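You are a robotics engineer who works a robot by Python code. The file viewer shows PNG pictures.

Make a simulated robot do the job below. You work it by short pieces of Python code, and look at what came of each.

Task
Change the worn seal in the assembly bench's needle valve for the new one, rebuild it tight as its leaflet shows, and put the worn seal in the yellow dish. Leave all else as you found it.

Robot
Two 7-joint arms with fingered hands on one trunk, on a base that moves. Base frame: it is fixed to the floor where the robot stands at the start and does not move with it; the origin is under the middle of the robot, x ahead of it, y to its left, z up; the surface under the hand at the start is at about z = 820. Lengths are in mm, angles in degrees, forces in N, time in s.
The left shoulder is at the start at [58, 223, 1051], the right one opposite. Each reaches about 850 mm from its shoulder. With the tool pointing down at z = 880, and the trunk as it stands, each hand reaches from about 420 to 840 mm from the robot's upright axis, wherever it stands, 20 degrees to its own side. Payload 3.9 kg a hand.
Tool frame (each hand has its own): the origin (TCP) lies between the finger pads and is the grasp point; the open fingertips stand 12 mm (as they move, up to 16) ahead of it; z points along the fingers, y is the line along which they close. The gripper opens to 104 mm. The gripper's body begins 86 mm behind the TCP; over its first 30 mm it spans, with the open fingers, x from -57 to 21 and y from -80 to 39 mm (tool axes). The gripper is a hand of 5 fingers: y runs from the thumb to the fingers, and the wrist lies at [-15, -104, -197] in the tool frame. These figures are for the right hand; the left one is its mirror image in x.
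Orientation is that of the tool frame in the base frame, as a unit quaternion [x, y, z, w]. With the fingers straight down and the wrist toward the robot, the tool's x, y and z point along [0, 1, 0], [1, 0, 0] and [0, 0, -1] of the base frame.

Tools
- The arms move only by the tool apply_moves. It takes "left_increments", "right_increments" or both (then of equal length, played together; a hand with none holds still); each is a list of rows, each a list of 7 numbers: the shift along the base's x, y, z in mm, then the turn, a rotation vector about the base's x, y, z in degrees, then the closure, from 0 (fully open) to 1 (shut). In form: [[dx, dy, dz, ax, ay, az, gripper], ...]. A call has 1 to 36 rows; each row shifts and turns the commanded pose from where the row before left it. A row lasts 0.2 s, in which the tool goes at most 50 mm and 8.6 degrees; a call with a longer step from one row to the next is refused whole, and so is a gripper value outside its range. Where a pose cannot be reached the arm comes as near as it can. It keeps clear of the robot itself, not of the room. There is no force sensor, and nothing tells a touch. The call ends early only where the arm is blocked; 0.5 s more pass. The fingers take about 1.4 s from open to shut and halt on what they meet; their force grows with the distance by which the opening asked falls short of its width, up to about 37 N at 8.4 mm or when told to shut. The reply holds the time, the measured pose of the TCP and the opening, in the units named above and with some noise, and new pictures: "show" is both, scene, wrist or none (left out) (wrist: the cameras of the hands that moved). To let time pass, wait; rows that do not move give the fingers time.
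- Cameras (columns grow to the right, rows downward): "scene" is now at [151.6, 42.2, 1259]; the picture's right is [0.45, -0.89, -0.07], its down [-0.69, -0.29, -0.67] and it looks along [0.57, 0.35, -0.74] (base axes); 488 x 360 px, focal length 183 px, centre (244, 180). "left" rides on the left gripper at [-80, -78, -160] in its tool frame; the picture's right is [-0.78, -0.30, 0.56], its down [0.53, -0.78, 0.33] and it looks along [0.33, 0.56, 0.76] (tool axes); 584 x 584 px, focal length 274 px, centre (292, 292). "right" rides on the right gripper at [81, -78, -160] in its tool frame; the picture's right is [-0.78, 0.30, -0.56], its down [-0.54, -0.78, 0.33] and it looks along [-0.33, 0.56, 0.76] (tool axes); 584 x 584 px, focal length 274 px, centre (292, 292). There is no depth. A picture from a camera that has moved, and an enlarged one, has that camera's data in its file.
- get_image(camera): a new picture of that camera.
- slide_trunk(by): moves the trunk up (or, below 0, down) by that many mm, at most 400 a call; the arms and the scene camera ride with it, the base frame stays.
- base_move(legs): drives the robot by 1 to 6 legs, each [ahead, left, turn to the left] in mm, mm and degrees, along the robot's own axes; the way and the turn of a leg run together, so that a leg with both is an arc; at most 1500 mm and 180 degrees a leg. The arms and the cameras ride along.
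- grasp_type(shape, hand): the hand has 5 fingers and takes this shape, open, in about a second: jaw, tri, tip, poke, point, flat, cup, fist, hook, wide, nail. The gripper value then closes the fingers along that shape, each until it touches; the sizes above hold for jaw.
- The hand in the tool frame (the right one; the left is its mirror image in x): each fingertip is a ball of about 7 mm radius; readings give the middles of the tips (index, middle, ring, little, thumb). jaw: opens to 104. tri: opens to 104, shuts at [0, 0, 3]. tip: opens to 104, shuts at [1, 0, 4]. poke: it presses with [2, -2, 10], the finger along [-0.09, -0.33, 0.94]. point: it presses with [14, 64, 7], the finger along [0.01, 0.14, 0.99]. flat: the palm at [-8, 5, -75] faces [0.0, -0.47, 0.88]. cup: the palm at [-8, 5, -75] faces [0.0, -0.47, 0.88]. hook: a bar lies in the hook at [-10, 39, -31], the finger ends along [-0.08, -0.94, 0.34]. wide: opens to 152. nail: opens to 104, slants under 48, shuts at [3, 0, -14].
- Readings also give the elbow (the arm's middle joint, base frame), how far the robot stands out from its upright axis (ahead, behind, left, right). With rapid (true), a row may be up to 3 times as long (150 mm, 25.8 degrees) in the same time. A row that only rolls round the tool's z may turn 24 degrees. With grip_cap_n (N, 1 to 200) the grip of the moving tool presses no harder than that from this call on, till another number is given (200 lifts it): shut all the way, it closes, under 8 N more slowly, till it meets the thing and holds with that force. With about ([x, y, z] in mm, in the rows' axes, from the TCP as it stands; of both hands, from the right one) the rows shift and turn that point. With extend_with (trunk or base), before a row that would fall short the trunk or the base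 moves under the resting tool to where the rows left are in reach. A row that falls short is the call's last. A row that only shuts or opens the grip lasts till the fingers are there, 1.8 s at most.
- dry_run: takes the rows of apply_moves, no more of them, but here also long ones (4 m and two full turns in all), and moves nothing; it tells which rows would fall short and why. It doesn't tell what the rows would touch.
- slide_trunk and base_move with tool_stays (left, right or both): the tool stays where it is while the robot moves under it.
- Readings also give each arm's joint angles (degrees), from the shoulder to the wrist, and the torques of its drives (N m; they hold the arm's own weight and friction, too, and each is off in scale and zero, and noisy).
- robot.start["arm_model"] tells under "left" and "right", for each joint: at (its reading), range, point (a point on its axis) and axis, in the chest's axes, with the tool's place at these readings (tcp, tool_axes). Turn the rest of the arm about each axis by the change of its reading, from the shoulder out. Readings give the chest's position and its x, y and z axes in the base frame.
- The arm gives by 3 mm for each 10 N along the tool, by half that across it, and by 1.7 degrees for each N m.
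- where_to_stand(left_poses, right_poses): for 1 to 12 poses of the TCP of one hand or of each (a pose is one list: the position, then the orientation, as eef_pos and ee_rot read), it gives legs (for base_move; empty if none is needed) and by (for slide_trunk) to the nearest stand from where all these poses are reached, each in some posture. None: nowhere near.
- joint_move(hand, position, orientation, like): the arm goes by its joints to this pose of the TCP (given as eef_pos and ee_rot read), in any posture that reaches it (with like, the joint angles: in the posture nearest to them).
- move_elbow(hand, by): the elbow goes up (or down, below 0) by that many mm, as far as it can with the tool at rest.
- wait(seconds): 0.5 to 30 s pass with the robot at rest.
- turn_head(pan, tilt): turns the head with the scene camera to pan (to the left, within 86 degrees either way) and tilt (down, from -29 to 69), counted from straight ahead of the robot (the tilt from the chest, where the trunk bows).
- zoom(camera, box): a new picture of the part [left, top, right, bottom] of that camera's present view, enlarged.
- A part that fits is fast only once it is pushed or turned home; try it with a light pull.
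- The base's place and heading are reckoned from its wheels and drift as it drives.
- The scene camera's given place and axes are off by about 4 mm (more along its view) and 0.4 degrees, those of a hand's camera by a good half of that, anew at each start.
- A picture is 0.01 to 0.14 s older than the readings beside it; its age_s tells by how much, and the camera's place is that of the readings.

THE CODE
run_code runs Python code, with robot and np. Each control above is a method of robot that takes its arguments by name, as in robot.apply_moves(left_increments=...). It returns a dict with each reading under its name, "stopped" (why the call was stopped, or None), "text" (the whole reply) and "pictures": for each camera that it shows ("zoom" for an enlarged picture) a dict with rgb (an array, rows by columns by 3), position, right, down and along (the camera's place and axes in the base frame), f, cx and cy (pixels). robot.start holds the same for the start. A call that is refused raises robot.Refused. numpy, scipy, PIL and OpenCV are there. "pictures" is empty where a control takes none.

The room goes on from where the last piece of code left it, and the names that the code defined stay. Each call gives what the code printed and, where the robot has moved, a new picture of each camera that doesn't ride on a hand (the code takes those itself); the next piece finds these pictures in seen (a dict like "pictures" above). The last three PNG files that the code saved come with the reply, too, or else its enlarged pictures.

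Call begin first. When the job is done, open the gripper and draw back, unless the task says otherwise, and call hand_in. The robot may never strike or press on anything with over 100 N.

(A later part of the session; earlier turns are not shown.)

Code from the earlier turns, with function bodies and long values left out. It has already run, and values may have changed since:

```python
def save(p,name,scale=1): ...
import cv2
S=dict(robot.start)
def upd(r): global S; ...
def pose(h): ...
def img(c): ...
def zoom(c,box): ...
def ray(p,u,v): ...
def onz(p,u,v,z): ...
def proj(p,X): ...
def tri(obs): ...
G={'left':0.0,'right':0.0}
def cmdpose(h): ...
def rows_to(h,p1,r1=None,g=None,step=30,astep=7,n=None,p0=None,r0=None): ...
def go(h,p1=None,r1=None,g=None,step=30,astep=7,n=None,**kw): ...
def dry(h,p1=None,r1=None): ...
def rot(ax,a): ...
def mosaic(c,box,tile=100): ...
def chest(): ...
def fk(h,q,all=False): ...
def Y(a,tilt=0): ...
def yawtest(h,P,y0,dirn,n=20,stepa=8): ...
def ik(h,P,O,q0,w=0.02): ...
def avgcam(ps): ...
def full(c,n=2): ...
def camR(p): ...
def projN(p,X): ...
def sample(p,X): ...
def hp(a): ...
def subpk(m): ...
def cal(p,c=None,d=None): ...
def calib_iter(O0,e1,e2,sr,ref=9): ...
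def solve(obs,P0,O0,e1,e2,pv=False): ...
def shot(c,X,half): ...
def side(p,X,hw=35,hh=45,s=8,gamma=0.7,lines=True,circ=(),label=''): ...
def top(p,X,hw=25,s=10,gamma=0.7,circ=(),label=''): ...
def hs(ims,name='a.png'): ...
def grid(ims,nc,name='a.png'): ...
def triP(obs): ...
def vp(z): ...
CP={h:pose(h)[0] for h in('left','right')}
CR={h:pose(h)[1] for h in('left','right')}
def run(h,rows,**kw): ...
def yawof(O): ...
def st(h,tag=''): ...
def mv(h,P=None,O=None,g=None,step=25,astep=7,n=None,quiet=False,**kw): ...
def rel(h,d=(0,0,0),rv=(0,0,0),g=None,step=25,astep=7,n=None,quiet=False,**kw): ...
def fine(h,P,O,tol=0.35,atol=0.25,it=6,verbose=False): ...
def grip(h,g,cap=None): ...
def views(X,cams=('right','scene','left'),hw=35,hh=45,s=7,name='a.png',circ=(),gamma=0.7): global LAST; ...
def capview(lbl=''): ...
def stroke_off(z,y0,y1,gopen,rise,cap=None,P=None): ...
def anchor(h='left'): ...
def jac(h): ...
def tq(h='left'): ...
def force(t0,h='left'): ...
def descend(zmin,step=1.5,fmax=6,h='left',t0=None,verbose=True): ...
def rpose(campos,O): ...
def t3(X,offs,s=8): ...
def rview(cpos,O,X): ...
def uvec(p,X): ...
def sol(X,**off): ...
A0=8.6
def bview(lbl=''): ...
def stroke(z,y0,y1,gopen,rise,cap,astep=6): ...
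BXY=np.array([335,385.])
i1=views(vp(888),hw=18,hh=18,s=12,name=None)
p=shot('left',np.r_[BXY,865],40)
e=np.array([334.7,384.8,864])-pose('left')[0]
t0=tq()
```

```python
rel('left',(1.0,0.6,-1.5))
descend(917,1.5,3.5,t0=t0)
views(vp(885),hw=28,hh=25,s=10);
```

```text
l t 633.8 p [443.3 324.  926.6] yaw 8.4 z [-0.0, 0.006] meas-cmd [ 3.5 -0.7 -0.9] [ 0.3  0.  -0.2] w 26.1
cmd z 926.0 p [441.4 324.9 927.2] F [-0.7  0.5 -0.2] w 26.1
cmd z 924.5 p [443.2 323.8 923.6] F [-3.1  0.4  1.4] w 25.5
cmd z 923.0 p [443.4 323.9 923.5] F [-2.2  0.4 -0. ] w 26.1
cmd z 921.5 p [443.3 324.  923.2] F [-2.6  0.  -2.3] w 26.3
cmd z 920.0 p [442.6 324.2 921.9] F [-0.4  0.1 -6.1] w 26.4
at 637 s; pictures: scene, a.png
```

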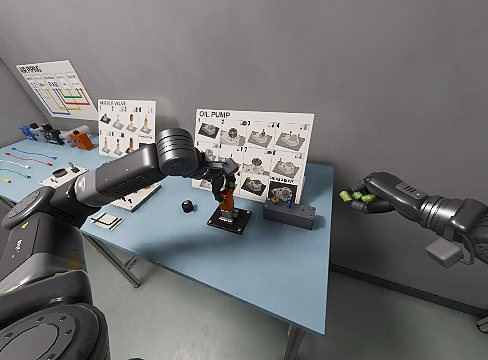

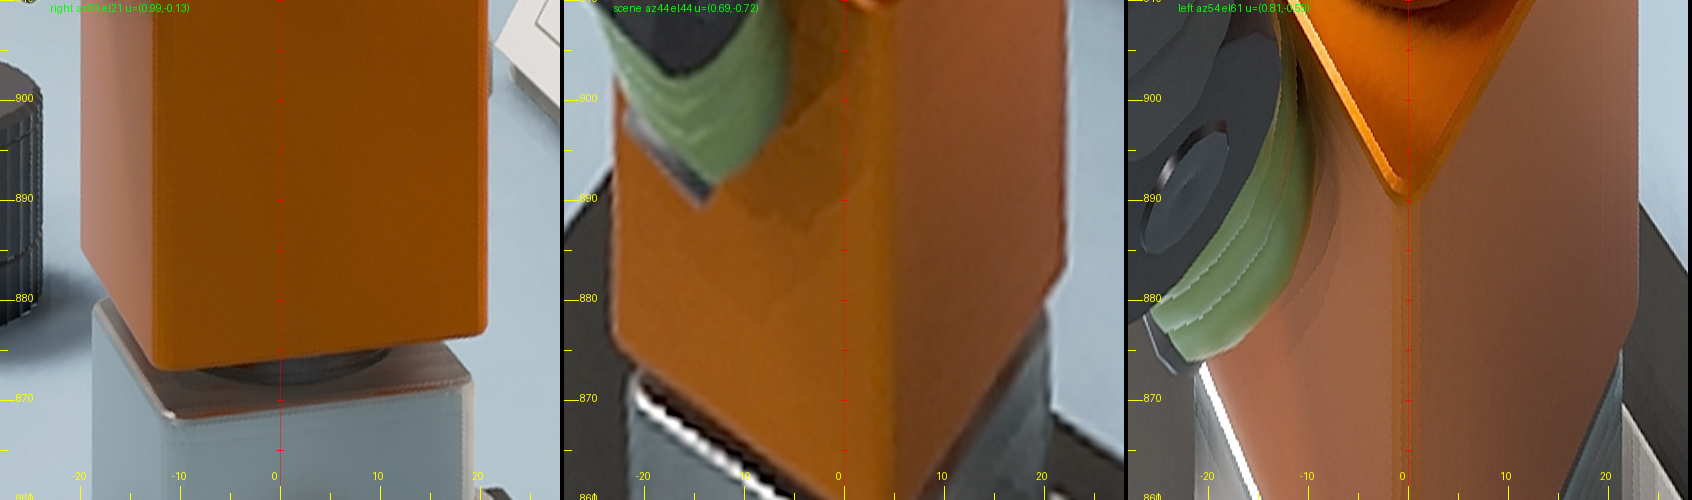

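```python
rel('left',(0.5,0,0.5),quiet=True)
rel('left',(0,0,-0.3),(0,0,-90),astep=5); print(force(t0)); bang=1170
def stroke_on(z,y0,y1,gopen,press,sink,cap,astep=6):
    run('left',[[0]*6+[gopen]])
    mv('left',None,Y(y0),astep=8,quiet=True)
    anchor(); mv('left',vp(z)+[-0.2,0.2,0],Y(y0))
    grip('left',1.0,cap)
    if press: rel('left',(0,0,-press),quiet=True)
    rel('left',(0,0,-sink),(0,0,y1-y0),astep=astep)
def bview2(lbl=''): return side(shot('right',vp(885),40),vp(885),26,28,7,label=lbl)
ims=[bview2('1170')]
for k in range(2):
    stroke_on(923,A0,A0-90,0.40,1.2,0.45,14); bang-=90; ims.append(bview2(str(bang)))
t0=tq(); rel('left',(0,0,5.5)); print(force(t0)); ims.append(bview2('pull'))
hs(ims)
```

```text
l t 641.5 p [442.8 322.5 922. ] yaw -81.5 z [-0.002, -0.006] meas-cmd [ 2.5 -2.2  1.8] [-0.4  0.1 -0.1] w 26.0
[-2.1  1.6  0.3]
 l t 646.9 p [440.9 323.2 923.7] yaw 8.6 z [0.0, -0.003] meas-cmd [-0.1 -0.9  0.7] [-0.2 -0.  -0. ] w 62.9
grip 1.0 w 28.1 [[-8.2, 21.0, 3.8], [8.7, 21.2, 4.9], [0.2, -23.0, 2.7]]
 l t 653.0 p [440.  322.9 921.2] yaw -81.6 z [0.002, -0.006] meas-cmd [-1.  -1.2 -0.2] [-0.3 -0.1 -0.2] w 28.3
 l t 658.6 p [439.1 326.5 922.9] yaw 8.5 z [-0.007, 0.001] meas-cmd [-1.9  2.4 -0.1] [ 0.1  0.4 -0.1] w 61.8
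grip 1.0 w 30.1 [[-8.6, 23.4, 3.8], [9.2, 23.7, 4.7], [-0.1, -20.9, 2.5]]
 l t 665.1 p [441.8 324.6 921.8] yaw -81.6 z [-0.004, -0.004] meas-cmd [0.8 0.5 0.5] [-0.2  0.2 -0.2] w 29.5
 l t 665.5 p [440.9 324.9 923.2] yaw -81.5 z [-0.008, -0.001] meas-cmd [-0.1  0.8 -3.6] [-0.   0.5 -0.1] w 28.9
[0.9 0.1 7.4]
at 666 s; pictures: scene, a.png
```

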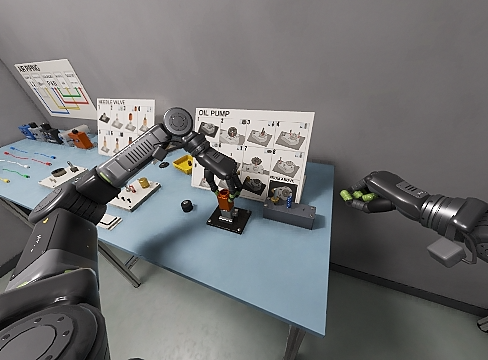

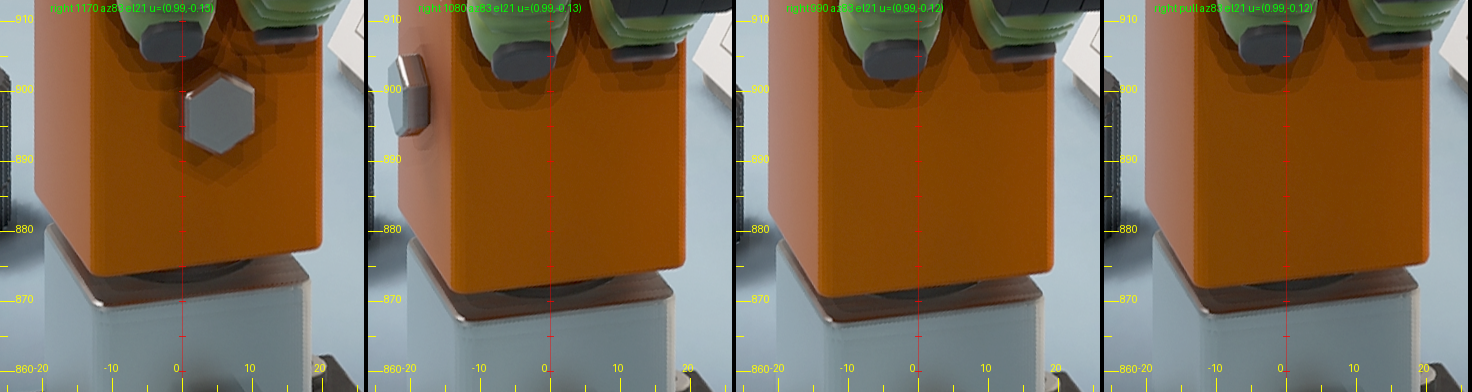

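```python
rel('left',(0,0,-4),quiet=True)
ims=[]
for k in range(6):
    stroke_on(922.3-0.4*k,A0,A0-90,0.40,0.8,0.4,14); bang-=90
    print(bang,tq(),[S['left_fingertips'][i] for i in (0,1,4)])
    ims.append(side(shot('right',vp(880),30),vp(880),26,22,9,label=str(bang)))
grid(ims,3)
```

```text
l t 671.1 p [443.  324.  921.1] yaw 8.6 z [-0.006, 0.002] meas-cmd [ 2.  -0.1 -1.2] [ 0.1  0.3 -0. ] w 62.9
grip 1.0 w 27.5 [[-9.3, 20.0, 4.5], [8.1, 20.0, 4.1], [-0.3, -24.2, 2.7]]
 l t 677.1 p [440.7 323.1 921. ] yaw -81.9 z [0.006, -0.004] meas-cmd [-0.3 -1.  -0.1] [-0.2 -0.4 -0.5] w 27.2
900 [15.3  8.   6.4 -0.5 -0.1  0.3 -0. ] [[-9.3, 20.0, 4.5], [8.7, 20.6, 5.0], [-0.8, -24.1, 3.0]]
 l t 682.1 p [440.8 325.2 922. ] yaw 8.3 z [-0.005, 0.004] meas-cmd [-0.2  1.1  0.1] [ 0.2  0.3 -0.3] w 63.5
grip 1.0 w 28.1 [[-8.8, 20.1, 4.4], [9.0, 19.3, 3.4], [0.4, -22.3, 3.3]]
 l t 688.3 p [440.1 323.9 920.7] yaw -81.5 z [0.004, 0.0] meas-cmd [-0.9 -0.2 -0. ] [ 0.  -0.2 -0.1] w 27.7
810 [13.9  7.1  5.7  0.9  0.7 -0.4  0.1] [[-8.8, 20.1, 4.4], [9.0, 19.3, 3.4], [0.3, -23.6, 2.7]]
 l t 693.8 p [442.3 325.5 921.1] yaw 8.4 z [-0.007, 0.001] meas-cmd [ 1.3  1.4 -0.4] [ 0.1  0.4 -0.2] w 62.1
grip 1.0 w 28.1 [[-9.3, 19.6, 4.1], [9.9, 20.2, 3.6], [-0.2, -23.2, 2.4]]
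 l t 700.6 p [441.7 323.8 920.4] yaw -81.6 z [0.002, 0.004] meas-cmd [ 0.7 -0.3  0.1] [ 0.2 -0.1 -0.2] w 26.1
720 [14.3  7.9  5.7  0.1  0.  -0.   0. ] [[-7.8, 20.6, 4.0], [8.4, 20.8, 5.0], [-0.7, -23.5, 3.2]]
 l t 706.6 p [440.5 323.7 920.5] yaw 8.6 z [-0.002, 0.004] meas-cmd [-0.5 -0.4 -0.6] [ 0.2  0.1 -0. ] w 63.0
grip 1.0 w 29.1 [[-8.8, 21.2, 4.1], [8.9, 20.6, 4.2], [-0.4, -22.6, 3.0]]
 l t 713.0 p [440.3 322.2 920.2] yaw -81.9 z [0.002, -0.002] meas-cmd [-0.7 -1.9  0.3] [-0.1 -0.1 -0.5] w 28.1
630 [11.7  7.1  5.2  1.1  0.7 -0.6  0.1] [[-8.8, 21.2, 4.1], [8.9, 20.6, 4.2], [-0.4, -22.6, 3.0]]
 l t 718.3 p [442.6 322.4 920.1] yaw 8.6 z [-0.008, -0.001] meas-cmd [ 1.6 -1.7 -0.6] [-0.   0.5 -0. ] w 61.7
grip 1.0 w 27.2 [[-8.4, 20.0, 3.9], [9.0, 20.0, 5.0], [0.1, -23.8, 3.1]]
 l t 724.6 p [440.  320.8 920. ] yaw -81.7 z [-0.006, -0.0] meas-cmd [-1.  -3.3  0.5] [-0.   0.3 -0.3] w 25.3
540 [13.3  6.2  5.9 -0.6 -0.1  0.5 -0.1] [[-8.4, 20.0, 3.9], [9.0, 18.6, 4.6], [-1.2, -24.1, 3.1]]
 l t 729.9 p [442.4 324.3 921.2] yaw 8.2 z [-0.002, 0.004] meas-cmd [1.4 0.2 0.9] [ 0.2  0.1 -0.4] w 65.3
grip 1.0 w 27.8 [[-9.0, 20.1, 4.7], [8.3, 19.4, 4.5], [-0.3, -24.2, 3.0]]
 l t 736.6 p [442.4 321.6 920.9] yaw -82.0 z [-0.004, 0.004] meas-cmd [ 1.4 -2.5  1.8] [ 0.2  0.2 -0.6] w 27.4
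450 [14.1  5.8  5.7 -0.1 -0.1  0.5 -0.1] [[-9.0, 20.1, 4.7], [8.3, 19.4, 4.5], [-1.3, -23.8, 3.1]]
at 737 s; pictures: scene, a.png
```

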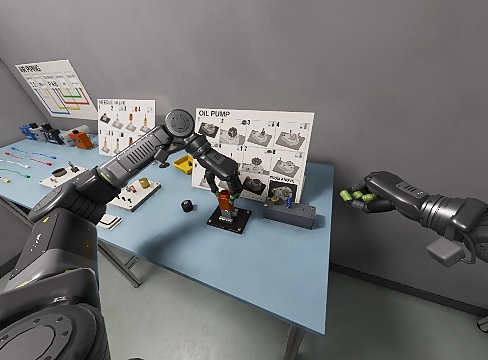

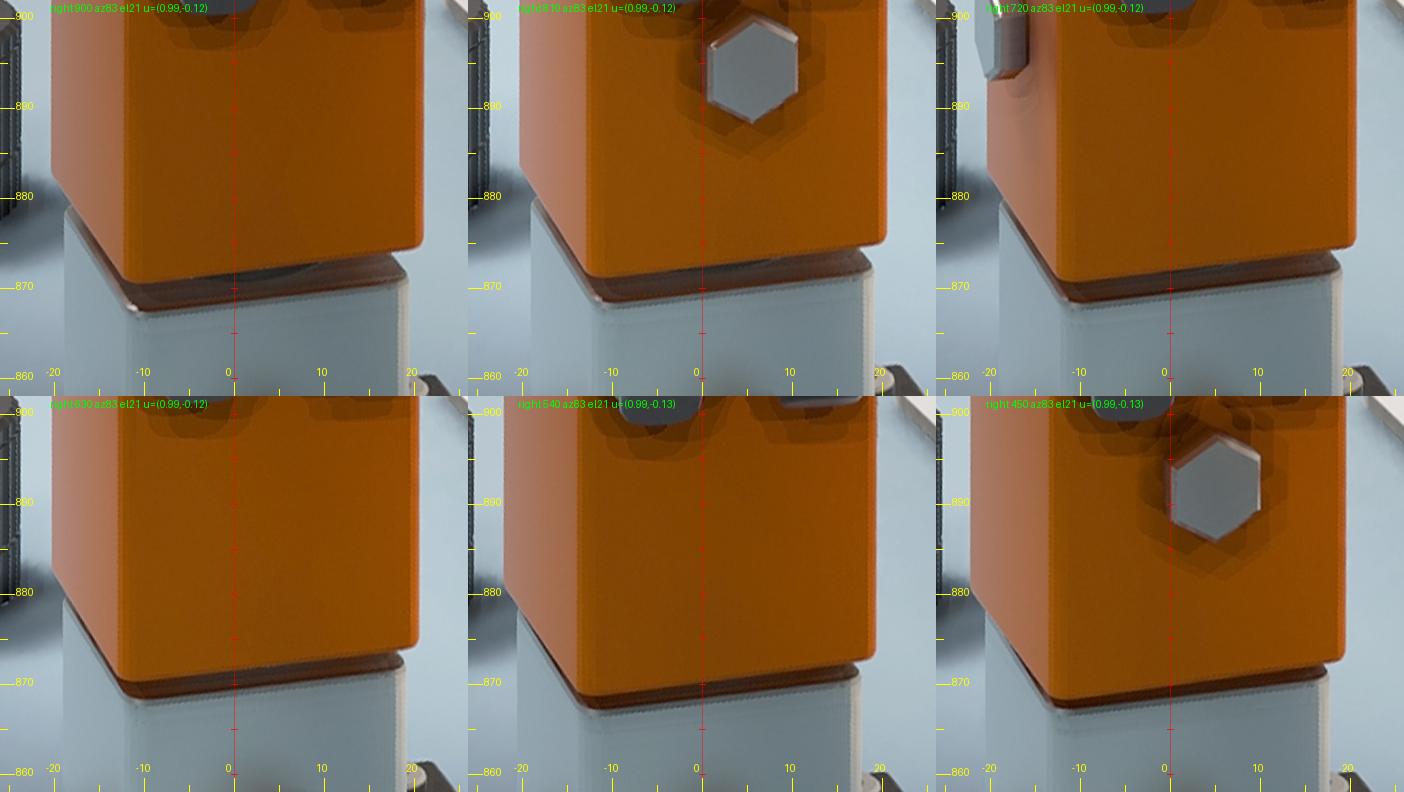

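```python
def regrip(z,y0,gopen,cap):
    run('left',[[0]*6+[gopen]])
    mv('left',None,Y(y0),astep=8,quiet=True)
    anchor(); mv('left',vp(z)+[-0.2,0.2,0],Y(y0))
    grip('left',1.0,cap)
def turnstep(a,dz=0):
    rel('left',(0,0,dz),(0,0,a),astep=4,quiet=True); p,r=pose('left')
    print('yaw %.1f lag %.1f'%(yawof(r),(r*CR['left'].inv()).as_rotvec(degrees=True)[2]),p,tq()[4:],'Mz %.2f'%wrench()[5],[S['left_fingertips'][i] for i in (0,1,4)])
def wrench(h='left'):
    J=jac(h); w=1/np.array([1,1,.7,.7,.3,.3,.15])
    return np.linalg.lstsq((J*w).T,(tq(h)-T0)*w,rcond=None)[0]
regrip(919.5,A0,0.40,14); T0=tq()
for k in range(6): turnstep(-15,-0.06)
bang-=90
p=shot('left',vp(915),40)
hs([side(shot('right',vp(880),30),vp(880),26,22,9,label=str(bang)),top(p,vp(923),27,8)])
```

```text
l t 741.6 p [441.7 322.2 921.5] yaw 8.4 z [-0.001, 0.008] meas-cmd [ 0.7 -1.9  2. ] [ 0.5  0.  -0.2] w 61.7
grip 1.0 w 28.9 [[-8.4, 21.1, 3.9], [9.0, 19.7, 4.1], [-0.4, -23.0, 2.9]]
yaw -6.6 lag -0.2 [441.2 322.1 921.1] [-0.2  0.2  0.1] Mz -0.45 [[-8.4, 21.1, 3.9], [9.0, 19.7, 4.1], [-0.4, -23.0, 2.9]]
yaw -21.3 lag 0.1 [441.4 322.2 921.1] [-0.3  0.5  0. ] Mz -0.58 [[-8.4, 21.1, 3.9], [9.0, 19.7, 4.1], [-1.3, -22.9, 2.9]]
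yaw -36.8 lag -0.4 [442.8 322.8 921.2] [0.  0.2 0. ] Mz 0.13 [[-8.4, 21.1, 3.9], [9.0, 19.7, 4.1], [-1.3, -22.9, 2.9]]
yaw -51.4 lag 0.0 [442.5 322.4 920.7] [-0.   0.3  0. ] Mz 0.27 [[-8.4, 21.1, 3.9], [9.0, 19.7, 4.1], [-0.2, -23.3, 3.6]]
yaw -66.7 lag -0.3 [442.1 321.6 920.5] [0.2 0.3 0.1] Mz 0.51 [[-8.4, 21.1, 3.9], [8.4, 20.0, 3.5], [-0.2, -23.3, 3.6]]
yaw -81.5 lag -0.1 [442.  322.  920.3] [ 0.2 -0.1  0. ] Mz 0.49 [[-8.4, 21.1, 3.9], [8.4, 20.0, 3.5], [-1.3, -22.9, 2.5]]
at 751 s; pictures: scene, a.png
```

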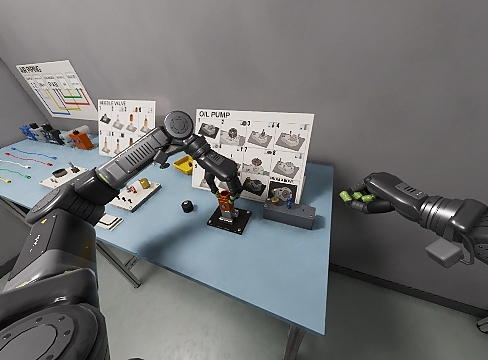

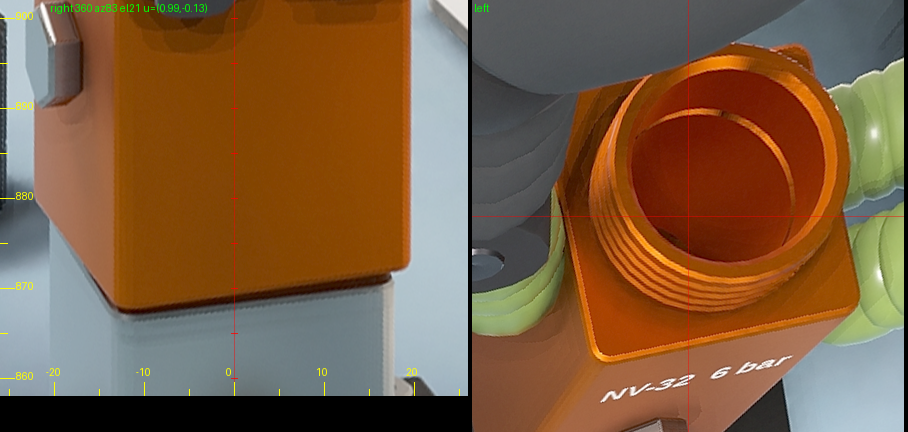

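```python
regrip(919,A0+2,0.40,14); T0=tq()
ims=[]
for k in range(3): turnstep(-10,-0.05)
p=shot('left',vp(915),40)
hs([side(shot('right',vp(880),30),vp(880),26,22,9,label=str(bang-30)),top(p,vp(923),27,8)])
```

```text
l t 755.7 p [441.  323.8 919.6] yaw 10.7 z [-0.002, 0.004] meas-cmd [-0.  -0.3  0.6] [0.2 0.1 0.1] w 60.5
grip 1.0 w 29.0 [[-8.8, 21.6, 4.0], [9.3, 22.3, 4.1], [-0.4, -22.1, 2.7]]
yaw 0.3 lag -0.3 [441.4 324.4 919.8] [0.1 0.4 0. ] Mz -0.70 [[-8.2, 21.4, 4.0], [8.5, 21.2, 3.4], [-0.4, -22.1, 2.7]]
yaw -9.6 lag -0.2 [441.5 324.4 919.6] [0.1 0.2 0.1] Mz -0.58 [[-8.2, 21.4, 4.0], [8.5, 21.2, 3.4], [-0.4, -22.1, 2.7]]
yaw -19.6 lag -0.2 [441.3 324.3 919.7] [0.2 0.5 0.1] Mz -0.51 [[-9.7, 21.6, 4.3], [8.5, 21.2, 3.4], [-0.4, -22.1, 2.7]]
at 761 s; pictures: scene, a.png
```

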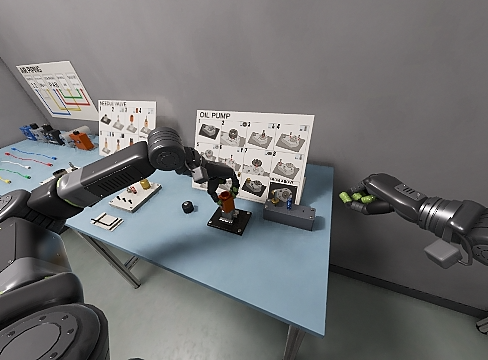

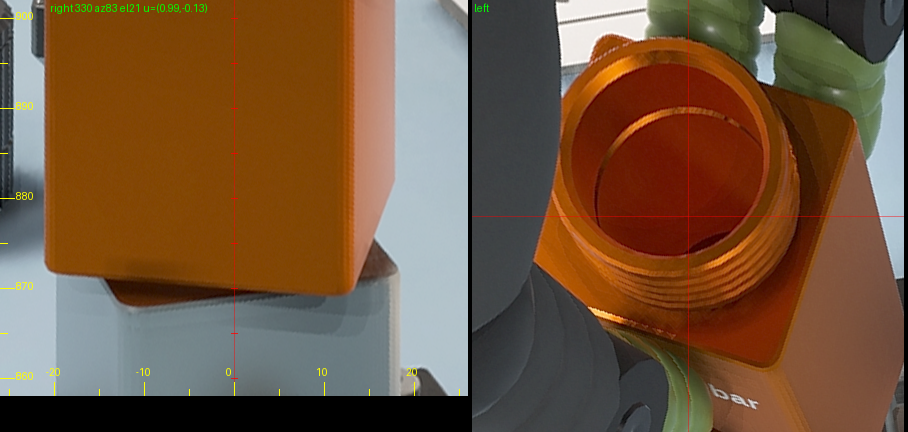

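```python
for k in range(4): turnstep(-15.5,-0.06)
bang=270
ims=[side(shot('right',vp(880),30),vp(880),26,22,9,label=str(bang))]
regrip(918.5,A0+1,0.40,14); T0=tq()
for k in range(6):
    turnstep(-15,-0.06)
    ft=S['left_fingertips']
    if ft[4][0]<-2.6 or ft[1][1]-ft[0][1]<-3: break
ims.append(side(shot('right',vp(880),30),vp(880),26,22,9,label='next'))
p=shot('left',vp(915),40)
hs(ims+[top(p,vp(923),27,8)])
```

```text
yaw -34.8 lag 0.1 [441.3 324.4 919.6] [ 0.4 -0.   0.1] Mz -0.34 [[-9.7, 21.6, 4.3], [8.5, 21.2, 3.4], [-0.4, -22.1, 2.7]]
yaw -50.7 lag -0.3 [441.2 324.1 919.4] [ 0.4 -0.1  0.1] Mz 0.26 [[-9.7, 21.6, 4.3], [9.1, 22.1, 3.8], [-0.4, -22.1, 2.7]]
yaw -66.1 lag -0.2 [440.9 323.9 919.3] [ 0.6 -0.2  0.1] Mz 0.76 [[-9.7, 21.6, 4.3], [9.1, 22.1, 3.8], [0.6, -21.6, 3.3]]
yaw -81.4 lag 0.0 [441.4 324.  919.2] [ 0.3 -0.1  0.1] Mz 0.08 [[-9.7, 21.6, 4.3], [8.9, 20.5, 4.5], [-0.3, -22.4, 2.9]]
 l t 770.8 p [439.9 324.2 917.2] yaw 9.2 z [-0.003, -0.0] meas-cmd [-1.1  0.1 -1.3] [-0.   0.2 -0.4] w 62.4
grip 1.0 w 30.6 [[-8.4, 23.1, 4.0], [7.9, 23.6, 3.4], [0.7, -20.3, 2.6]]
yaw -5.1 lag 0.3 [440.4 324.6 917.1] [-0.6  0.8  0.1] Mz -0.80 [[-9.4, 22.1, 3.9], [8.9, 22.3, 2.4], [1.1, -22.7, 3.0]]
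yaw -20.2 lag 0.2 [439.9 324.7 917.4] [-0.1  0.6  0.1] Mz -0.38 [[-9.0, 23.2, 4.0], [8.9, 22.3, 2.4], [-0.7, -21.5, 2.6]]
yaw -35.3 lag 0.1 [440.  324.7 917.3] [-0.   0.8  0. ] Mz -0.22 [[-9.0, 23.2, 4.0], [8.9, 22.8, 2.5], [-0.3, -20.8, 2.5]]
yaw -50.2 lag 0.2 [440.2 324.5 917.3] [0.4 0.9 0.1] Mz 0.02 [[-9.0, 20.9, 4.3], [9.1, 21.3, 4.1], [0.4, -22.2, 2.9]]
yaw -65.2 lag 0.2 [440.4 324.9 917.4] [0.9 0.1 0.1] Mz 0.34 [[-8.1, 23.1, 4.6], [9.1, 21.3, 4.1], [-0.2, -21.7, 2.7]]
yaw -80.0 lag 0.4 [441.4 324.3 917.8] [ 0.9 -0.1  0. ] Mz 0.22 [[-8.1, 23.1, 4.6], [9.5, 21.1, 3.5], [-3.7, -21.7, 3.3]]
at 780 s; pictures: scene, a.png
```

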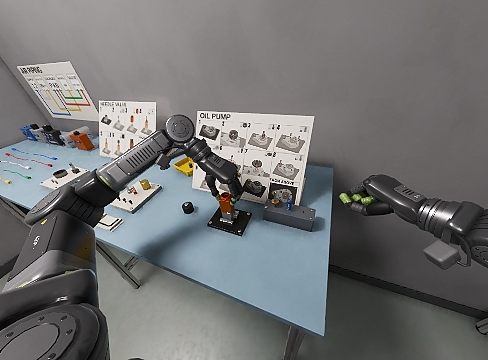

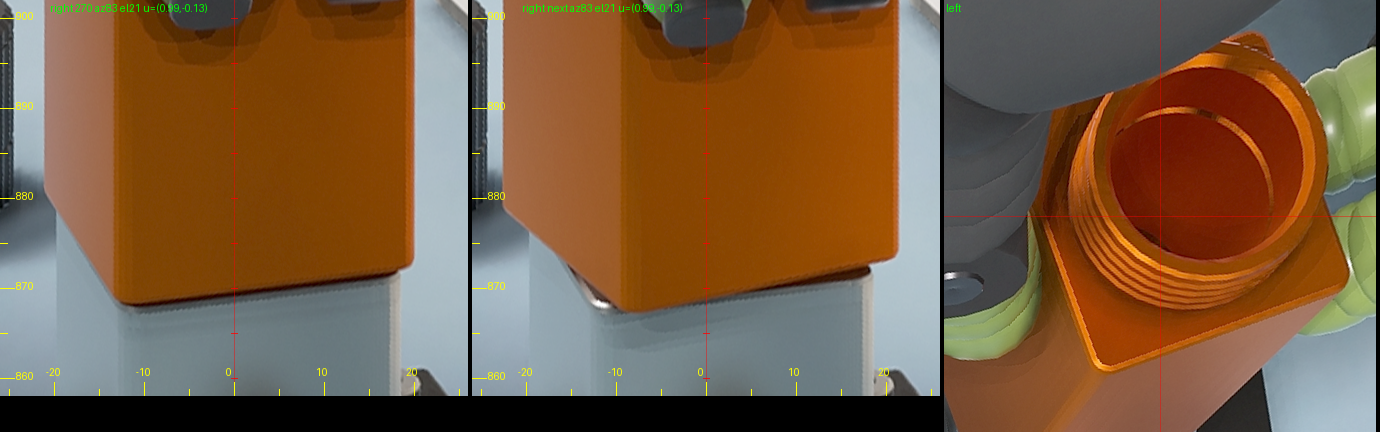

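```python
def bangle(show=None):
    """angle of the bonnet's faces from the right camera: silhouette width and near corner"""
    p=shot('right',vp(882),30); X=vp(882)
    im=side(p,X,26,6,12,gamma=1,lines=False).astype(float)[60:100].mean(0)
    red=im[:,0]-im[:,2]; m=np.where(red>15)[0]; l,r_=m[0],m[-1]
    g=np.abs(np.gradient(cv2.GaussianBlur(im[None],(0,0),6)[0],axis=0)).sum(1); g[:l+25]=0; g[r_-25:]=0
    c=np.average(np.arange(len(g)),weights=np.maximum(g-0.3*g.max(),0))
    d=X-p['position']; az=np.degrees(np.arctan2(d[1],d[0])); D=np.hypot(d[0],d[1])
    u=(c-(l+r_)/2)/12; W=(r_-l+1)/12
    dl=np.degrees(np.arcsin(np.clip(-u*(1-20/D)/22.8,-1,1)))
    print('bonnet angle %.1f (mod 90), width %.1f'%(az-45-dl,W)); return az-45-dl
bangle()
regrip(919,19.3-45+45,0.40,25); T0=tq(); bangle()
for k in range(5):
    turnstep(-5); bangle()
```

```text
bonnet angle 16.4 (mod 90), width 44.2
 l t 785.4 p [441.9 322.3 919.1] yaw 19.0 z [0.002, -0.001] meas-cmd [ 0.9 -1.8  0.1] [-0.1 -0.1 -0.3] w 64.0
grip 1.0 w 25.1 [[-9.1, 20.2, 4.1], [9.7, 20.0, 4.4], [0.0, -22.4, 3.0]]
bonnet angle 15.2 (mod 90), width 44.2
yaw 14.5 lag 0.2 [441.6 324.  918.7] [-0.1  0.2 -0. ] Mz -0.42 [[-9.2, 20.8, 5.9], [9.7, 20.0, 4.4], [-2.1, -22.3, 2.9]]
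bonnet angle 15.3 (mod 90), width 44.2
yaw 9.8 lag 0.5 [441.9 324.1 917.8] [ 0.   0.5 -0. ] Mz -0.12 [[-9.3, 21.3, 3.6], [9.5, 18.6, 4.2], [-2.8, -22.9, 3.0]]
bonnet angle 14.4 (mod 90), width 43.8
yaw 4.9 lag 0.6 [441.7 324.2 918. ] [ 0.1  0.4 -0.1] Mz -0.89 [[-9.2, 21.5, 5.8], [8.4, 19.3, 4.1], [-2.7, -21.4, 2.9]]
bonnet angle 9.4 (mod 90), width 42.6
yaw 0.0 lag 0.7 [441.6 323.6 917.9] [ 0.2  0.4 -0.1] Mz -0.88 [[-9.2, 21.5, 5.8], [8.4, 19.3, 4.1], [-2.1, -21.4, 3.8]]
bonnet angle 3.3 (mod 90), width 40.5
yaw -4.8 lag 0.9 [441.8 323.9 918.1] [ 0.1  0.4 -0.3] Mz -1.07 [[-8.0, 22.0, 5.1], [8.8, 18.7, 3.5], [-2.9, -22.1, 2.9]]
bonnet angle 2.3 (mod 90), width 40.2
at 792 s; pictures: scene, 1247_zoom.png, 1250_zoom.png, 1253_zoom.png
```

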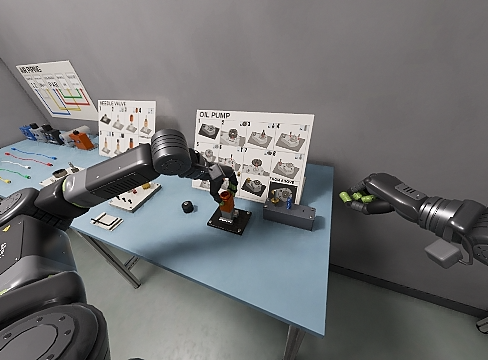

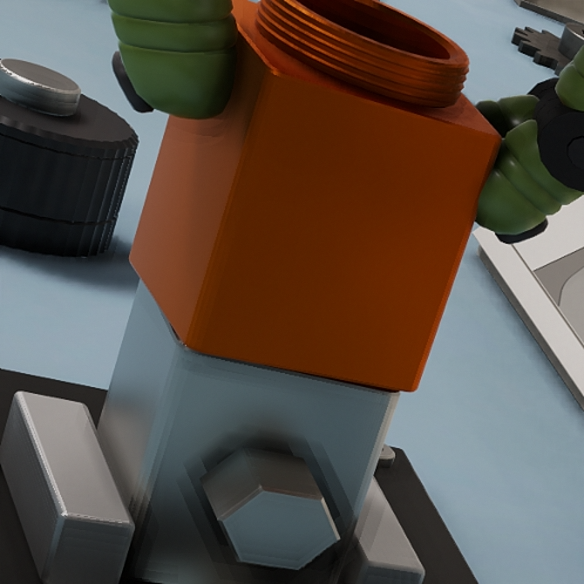

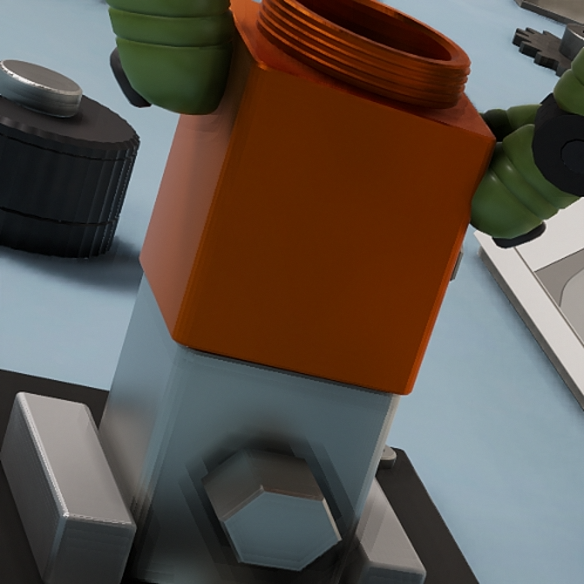

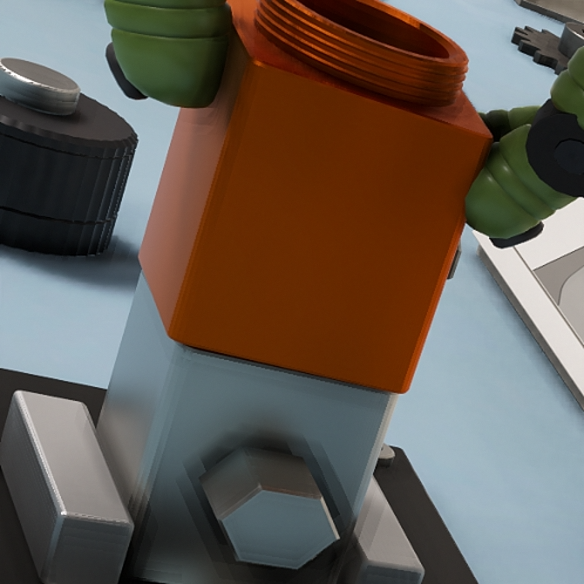

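```python
for k in range(2):
    turnstep(-4); bangle()
rel('left',rv=(0,0,14),astep=5); run('left',[[0]*6+[0.40]]); bangle()
p=shot('left',vp(915),40)
hs([side(shot('right',vp(880),30),vp(880),26,22,9,label='tight'),top(p,vp(922.6),27,8)])
```

```text
yaw -8.6 lag 1.1 [442.2 324.1 918. ] [ 0.3  0.6 -0.3] Mz -1.01 [[-8.0, 22.0, 5.1], [8.4, 17.9, 4.0], [-3.2, -23.1, 2.7]]
bonnet angle 2.5 (mod 90), width 40.2
yaw -12.3 lag 1.4 [442.1 324.6 918.1] [ 0.3  0.1 -0.4] Mz -0.96 [[-6.7, 22.8, 4.6], [8.7, 17.9, 3.9], [-4.1, -23.8, 3.5]]
bonnet angle 2.5 (mod 90), width 40.2
 l t 794.1 p [441.5 321.7 919.2] yaw 1.0 z [0.003, -0.003] meas-cmd [ 0.5 -2.4  0.2] [-0.2 -0.2  0.7] w 23.5
bonnet angle 2.5 (mod 90), width 40.3
at 796 s; pictures: scene, a.png
```

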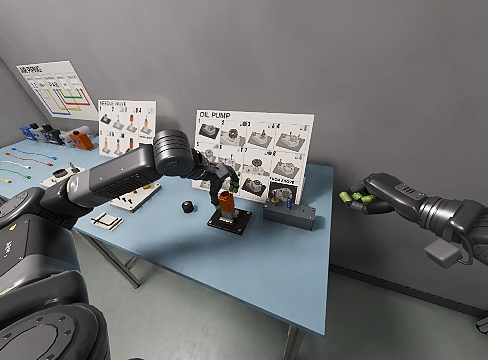

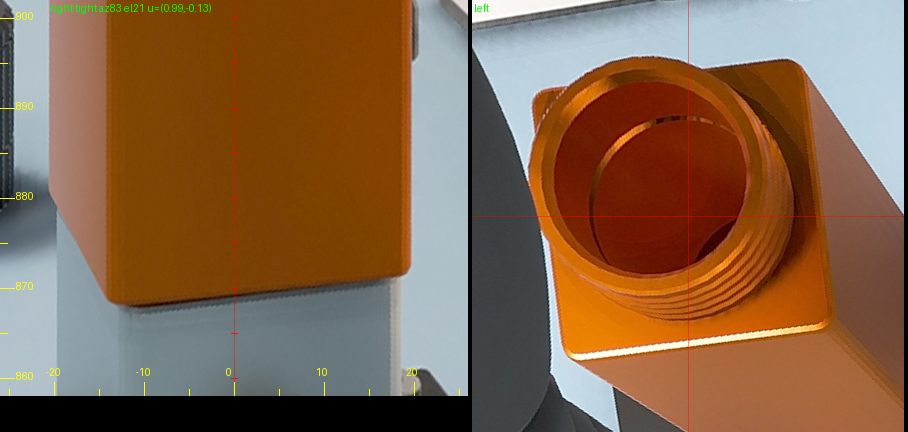

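```python
regrip(918.5,7-90,0.40,25); T0=tq()
for k in range(4): turnstep(5)
bangle()
p=shot('left',vp(915),40)
hs([side(shot('right',vp(880),30),vp(880),26,22,9,label='loosen'),top(p,vp(922.6),27,8)])
```

```text
l t 799.4 p [440.8 324.3 919.2] yaw -82.8 z [0.0, 0.0] meas-cmd [-0.2  0.2  0.7] [-0.   0.   0.2] w 62.4
grip 1.0 w 25.1 [[-8.6, 21.1, 3.6], [9.0, 20.8, 3.9], [-0.5, -21.8, 2.8]]
yaw -78.1 lag -0.1 [440.6 323.4 919.3] [0.  0.6 0.1] Mz 0.40 [[-9.1, 19.8, 3.2], [9.0, 20.8, 3.9], [2.1, -22.2, 3.4]]
yaw -73.3 lag -0.3 [440.3 323.2 919.3] [-0.2  0.7  0.1] Mz 0.51 [[-8.5, 18.4, 3.9], [8.0, 21.6, 4.0], [4.0, -22.1, 3.6]]
yaw -68.8 lag -0.8 [440.5 323.1 919.3] [-0.3  0.9  0.2] Mz 0.38 [[-8.5, 18.4, 3.9], [6.7, 22.2, 3.5], [4.0, -22.1, 3.6]]
yaw -62.7 lag 0.3 [444.1 324.7 919.9] [ 0.7 -0.6  0.1] Mz 0.64 [[-8.3, 21.7, 5.4], [9.0, 19.4, 4.4], [-8.3, -22.3, 2.5]]
bonnet angle 41.0 (mod 90), width 46.2
at 805 s; pictures: scene, a.png
```

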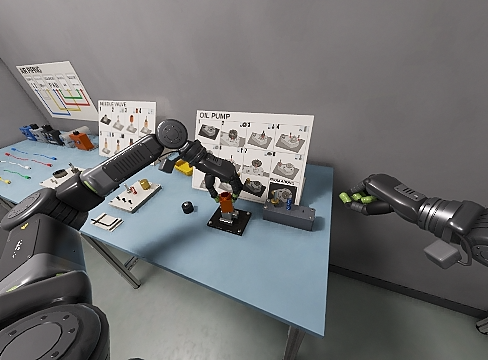

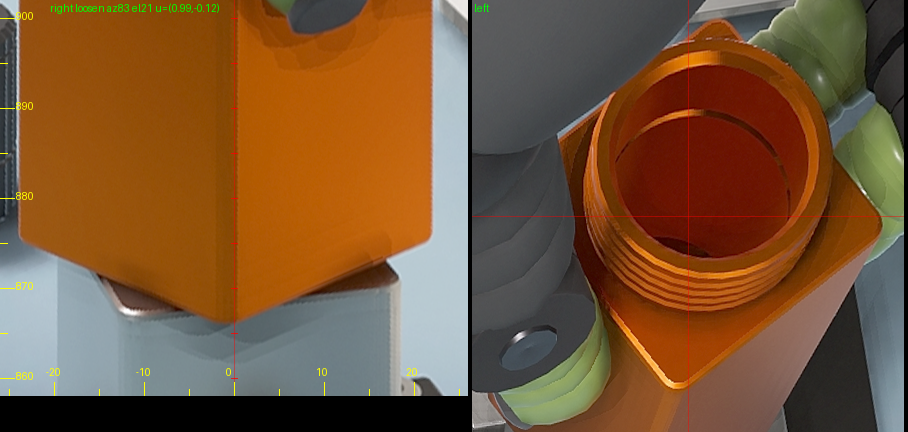

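```python
regrip(918.5,38-90,0.40,14)
rel('left',(0,0,0.3),(0,0,60.6),astep=6); b2=90
ims=[]
while b2<1260:
    stroke(918.5+min(b2,1080)/360*1.5,A0-90,A0,0.40,0.4,14); b2+=90
    if b2%180==0: ims.append(side(shot('right',vp(888),35),vp(888),26,26,6,label=str(b2)))
grid(ims,4)
```

```text
l t 808.4 p [440.3 324.5 916.5] yaw -51.9 z [-0.004, -0.001] meas-cmd [-0.7  0.4 -2. ] [-0.1  0.2  0.1] w 62.4
grip 1.0 w 28.5 [[-8.9, 21.5, 4.4], [8.6, 23.4, 4.8], [0.0, -22.4, 3.0]]
 l t 813.1 p [440.9 324.  918.1] yaw 8.6 z [0.0, -0.003] meas-cmd [-0.1 -0.1 -0.7] [-0.2 -0.  -0. ] w 27.0
 l t 818.5 p [440.3 323.1 918.1] yaw -81.5 z [-0.004, -0.0] meas-cmd [-0.6 -1.  -0.8] [-0.   0.2 -0.1] w 63.2
grip 1.0 w 28.0 [[-9.3, 19.4, 3.5], [9.3, 21.1, 3.6], [-0.1, -23.2, 3.2]]
 l t 824.2 p [441.2 323.7 918.6] yaw 8.9 z [-0.001, -0.004] meas-cmd [ 0.3 -0.4 -0.7] [-0.2  0.1  0.3] w 28.3
 l t 829.4 p [440.3 323.4 919.7] yaw -81.5 z [-0.001, 0.01] meas-cmd [-0.6 -0.7  0.5] [ 0.6  0.  -0.1] w 61.7
grip 1.0 w 29.7 [[-7.6, 21.6, 4.5], [7.2, 21.4, 3.8], [0.4, -22.5, 2.9]]
 l t 835.1 p [441.6 323.6 919.3] yaw 8.6 z [-0.003, 0.003] meas-cmd [ 0.7 -0.5 -0.3] [ 0.1  0.2 -0. ] w 28.1
 l t 840.3 p [441.8 323.2 921. ] yaw -81.4 z [0.004, 0.002] meas-cmd [ 0.9 -0.9  1.4] [ 0.1 -0.2  0. ] w 62.8
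grip 1.0 w 29.8 [[-9.7, 20.9, 4.2], [9.0, 21.5, 4.6], [0.2, -23.0, 3.0]]
 l t 846.2 p [442.1 323.8 919.7] yaw 9.1 z [-0.003, 0.003] meas-cmd [ 1.2 -0.3 -0.3] [0.1 0.2 0.5] w 29.0
 l t 851.5 p [438.9 321.6 922. ] yaw -81.2 z [0.006, -0.002] meas-cmd [-2.  -2.5  2. ] [-0.1 -0.4  0.2] w 61.6
grip 1.0 w 30.7 [[-9.5, 20.2, 3.9], [7.9, 20.7, 3.1], [-0.3, -23.3, 2.1]]
 l t 857.4 p [440.9 323.  921.2] yaw 8.9 z [0.005, 0.003] meas-cmd [-0.  -1.1  0.8] [ 0.2 -0.3  0.3] w 29.9
 l t 862.8 p [441.1 325.5 920.1] yaw -81.3 z [-0.002, 0.002] meas-cmd [ 0.2  1.4 -0.3] [0.1 0.1 0.1] w 63.3
grip 1.0 w 28.4 [[-9.1, 21.8, 4.9], [8.6, 23.5, 2.6], [0.1, -20.6, 2.9]]
 l t 868.7 p [440.3 325.1 921.4] yaw 8.8 z [-0.003, 0.003] meas-cmd [-0.6  1.   0.6] [0.1 0.2 0.2] w 28.1
 l t 873.5 p [438.5 324.  920.8] yaw -81.1 z [0.004, 0.006] meas-cmd [-2.4 -0.1  0. ] [ 0.4 -0.2  0.3] w 62.1
grip 1.0 w 28.1 [[-9.2, 20.6, 3.8], [9.0, 21.6, 3.9], [-1.2, -23.3, 3.5]]
 l t 879.3 p [440.4 323.6 921.6] yaw 9.2 z [-0.003, -0.0] meas-cmd [-0.5 -0.5  0.5] [-0.   0.2  0.6] w 26.6
 l t 884.4 p [441.4 324.6 919.9] yaw -81.2 z [0.002, 0.004] meas-cmd [ 0.5  0.5 -1.2] [ 0.2 -0.1  0.2] w 63.4
grip 1.0 w 30.0 [[-7.9, 20.5, 3.8], [9.4, 23.0, 2.6], [-0.6, -21.8, 1.5]]
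 l t 890.3 p [441.1 324.6 919.5] yaw 9.1 z [0.002, -0.007] meas-cmd [ 0.2  0.5 -2. ] [-0.4 -0.1  0.5] w 27.9
 l t 895.4 p [442.7 325.3 920.1] yaw -81.2 z [-0.004, 0.004] meas-cmd [ 1.8  1.2 -1.4] [0.2 0.2 0.2] w 61.6
grip 1.0 w 29.2 [[-8.9, 21.2, 4.3], [9.7, 21.6, 4.3], [-0.1, -22.8, 2.8]]
 l t 901.2 p [441.6 324.5 921.1] yaw 9.1 z [0.001, -0.008] meas-cmd [ 0.7  0.4 -0.8] [-0.5 -0.   0.5] w 26.8
 l t 906.1 p [441.9 324.9 921.7] yaw -81.3 z [0.006, -0.004] meas-cmd [ 1.   0.8 -0.2] [-0.2 -0.4  0.1] w 62.5
grip 1.0 w 29.2 [[-9.3, 20.8, 4.5], [9.3, 22.1, 3.8], [0.3, -21.3, 3.1]]
 l t 911.9 p [440.9 324.8 921.7] yaw 9.1 z [0.0, 0.0] meas-cmd [-0.   0.7 -0.6] [-0.   0.   0.5] w 28.1
 l t 917.1 p [442.1 324.  923.9] yaw -81.2 z [-0.0, 0.004] meas-cmd [ 1.2 -0.1  1.6] [0.2 0.  0.2] w 62.5
grip 1.0 w 28.1 [[-7.2, 19.9, 4.4], [8.6, 20.5, 3.9], [0.5, -23.8, 2.4]]
 l t 922.8 p [442.4 324.9 922.4] yaw 8.9 z [-0.004, -0.007] meas-cmd [ 1.5  0.8 -0.2] [-0.4  0.2  0.3] w 28.3
 l t 928.2 p [440.6 323.  923.7] yaw -81.1 z [0.0, -0.002] meas-cmd [-0.3 -1.1  1.1] [-0.1 -0.   0.3] w 62.7
grip 1.0 w 30.6 [[-7.4, 19.7, 4.6], [8.3, 21.9, 3.8], [0.2, -22.9, 3.6]]
 l t 933.8 p [441.1 323.5 923.4] yaw 9.2 z [0.01, 0.005] meas-cmd [ 0.2 -0.6  0.4] [ 0.3 -0.5  0.6] w 28.4
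 l t 938.9 p [441.8 324.3 922.6] yaw -81.4 z [0.006, 0.004] meas-cmd [ 0.9  0.2 -0.4] [ 0.3 -0.3  0. ] w 61.9
grip 1.0 w 28.6 [[-8.9, 20.2, 4.4], [8.3, 22.4, 3.9], [0.4, -22.6, 2.6]]
 l t 944.9 p [442.9 324.6 921.7] yaw 8.6 z [-0.004, -0.002] meas-cmd [ 2.   0.5 -1.7] [-0.1  0.2 -0. ] w 28.4
 l t 949.9 p [440.3 324.8 922.9] yaw -81.3 z [-0.0, 0.002] meas-cmd [-0.6  0.7 -0.1] [0.1 0.  0.1] w 62.8
grip 1.0 w 29.2 [[-8.5, 20.7, 4.8], [9.1, 20.8, 2.9], [0.1, -23.2, 2.9]]
 l t 955.9 p [441.1 325.6 922.8] yaw 8.8 z [-0.004, -0.007] meas-cmd [ 0.2  1.5 -0.6] [-0.4  0.2  0.2] w 28.3
at 956 s; pictures: scene, a.png
```

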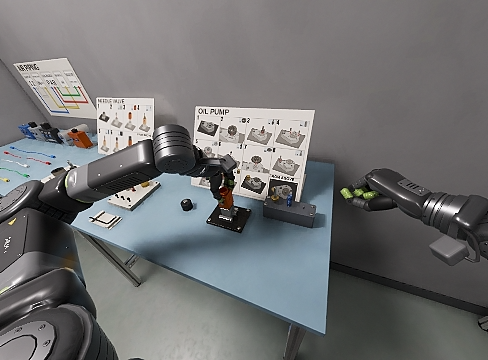

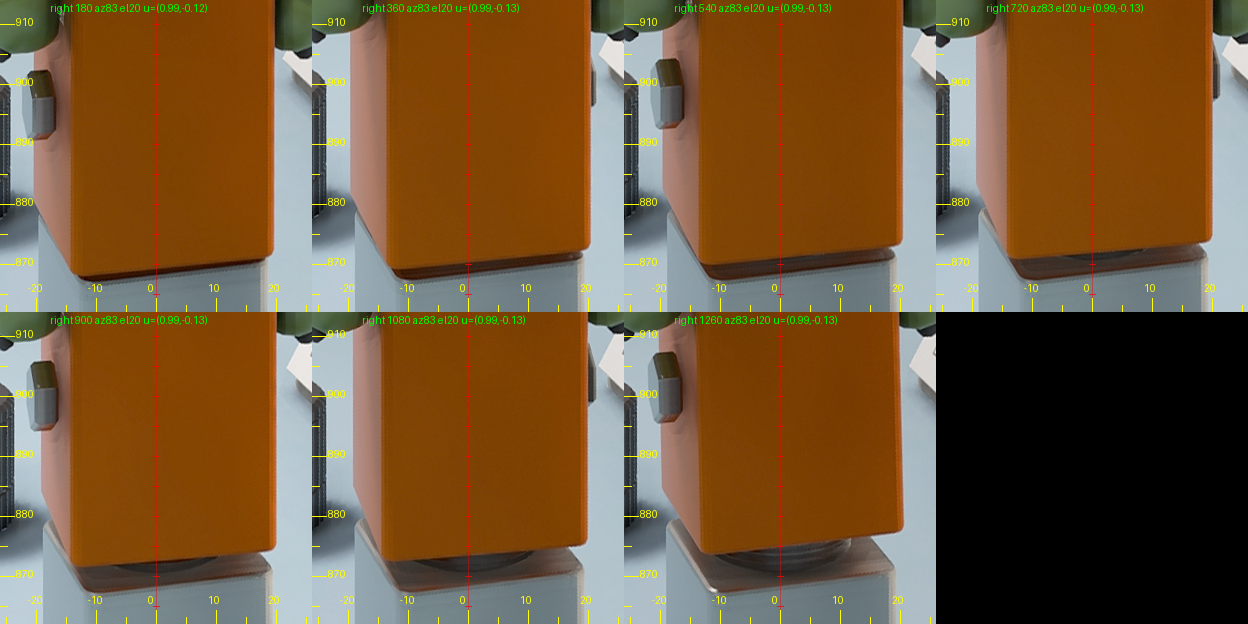

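```python
t0=tq(); rel('left',(0,0,5),n=2); print(force(t0)); rel('left',(0,0,18),step=3); print(force(t0))
views(vp(910),hw=28,hh=48,s=8); bangle()
```

```text
l t 956.5 p [441.3 323.2 926.9] yaw 8.8 z [-0.004, -0.005] meas-cmd [ 0.4 -0.9 -1.5] [-0.3  0.2  0.2] w 28.3
[-0.3 -1.1  0.6]
 l t 958.0 p [442.5 325.  943.7] yaw 8.8 z [-0.004, -0.007] meas-cmd [ 1.6  0.9 -2.7] [-0.4  0.2  0.2] w 27.7
[ 0.2 -1.2 -0. ]
Traceback (most recent call last):
  File "code95", line 3, in <module>
    views(vp(910),hw=28,hh=48,s=8); bangle()
                                    ~~~~~~^^
  File "code91", line 8, in bangle
    c=np.average(np.arange(len(g)),weights=np.maximum(g-0.3*g.max(),0))
ZeroDivisionError: Weights sum to zero, can't be normalized
at 958 s; pictures: scene, a.png
```

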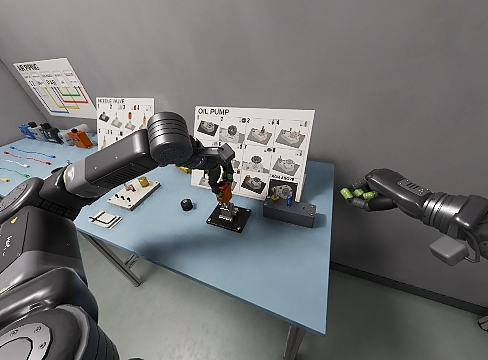

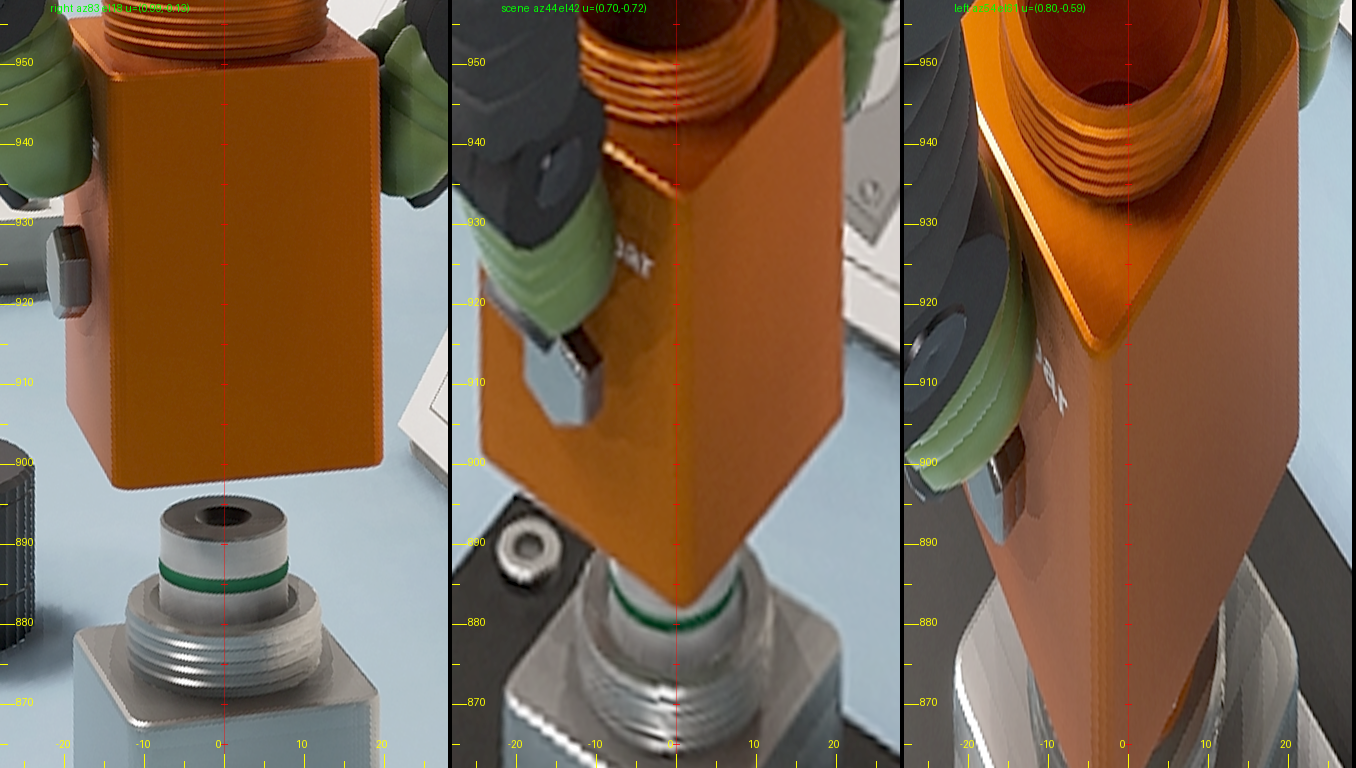

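```python
rel('left',(0.5,-1.5,-4),(0,0.7,4.5),n=2); t0=tq()
descend(CP['left'][2]-12,3,4,t0=t0)
views(vp(885),hw=28,hh=25,s=10);
```

```text
l t 958.8 p [441.7 324.2 942.3] yaw 12.9 z [-0.018, -0.006] meas-cmd [ 0.3  1.6 -0.1] [-0.3  0.3 -0.2] w 27.7
cmd z 939.4 p [442.8 324.2 938.3] F [-0.2  0.2 -0.2] w 27.9
cmd z 936.4 p [441.1 323.5 934.3] F [ 0.3  0.2 -1. ] w 27.8
cmd z 933.4 p [440.4 323.1 933.4] F [ 0.4  0.3 -0.9] w 27.8
cmd z 930.4 p [442.9 322.1 930.1] F [ 0.2  0.2 -0.4] w 27.8
at 961 s; pictures: scene, a.png
```

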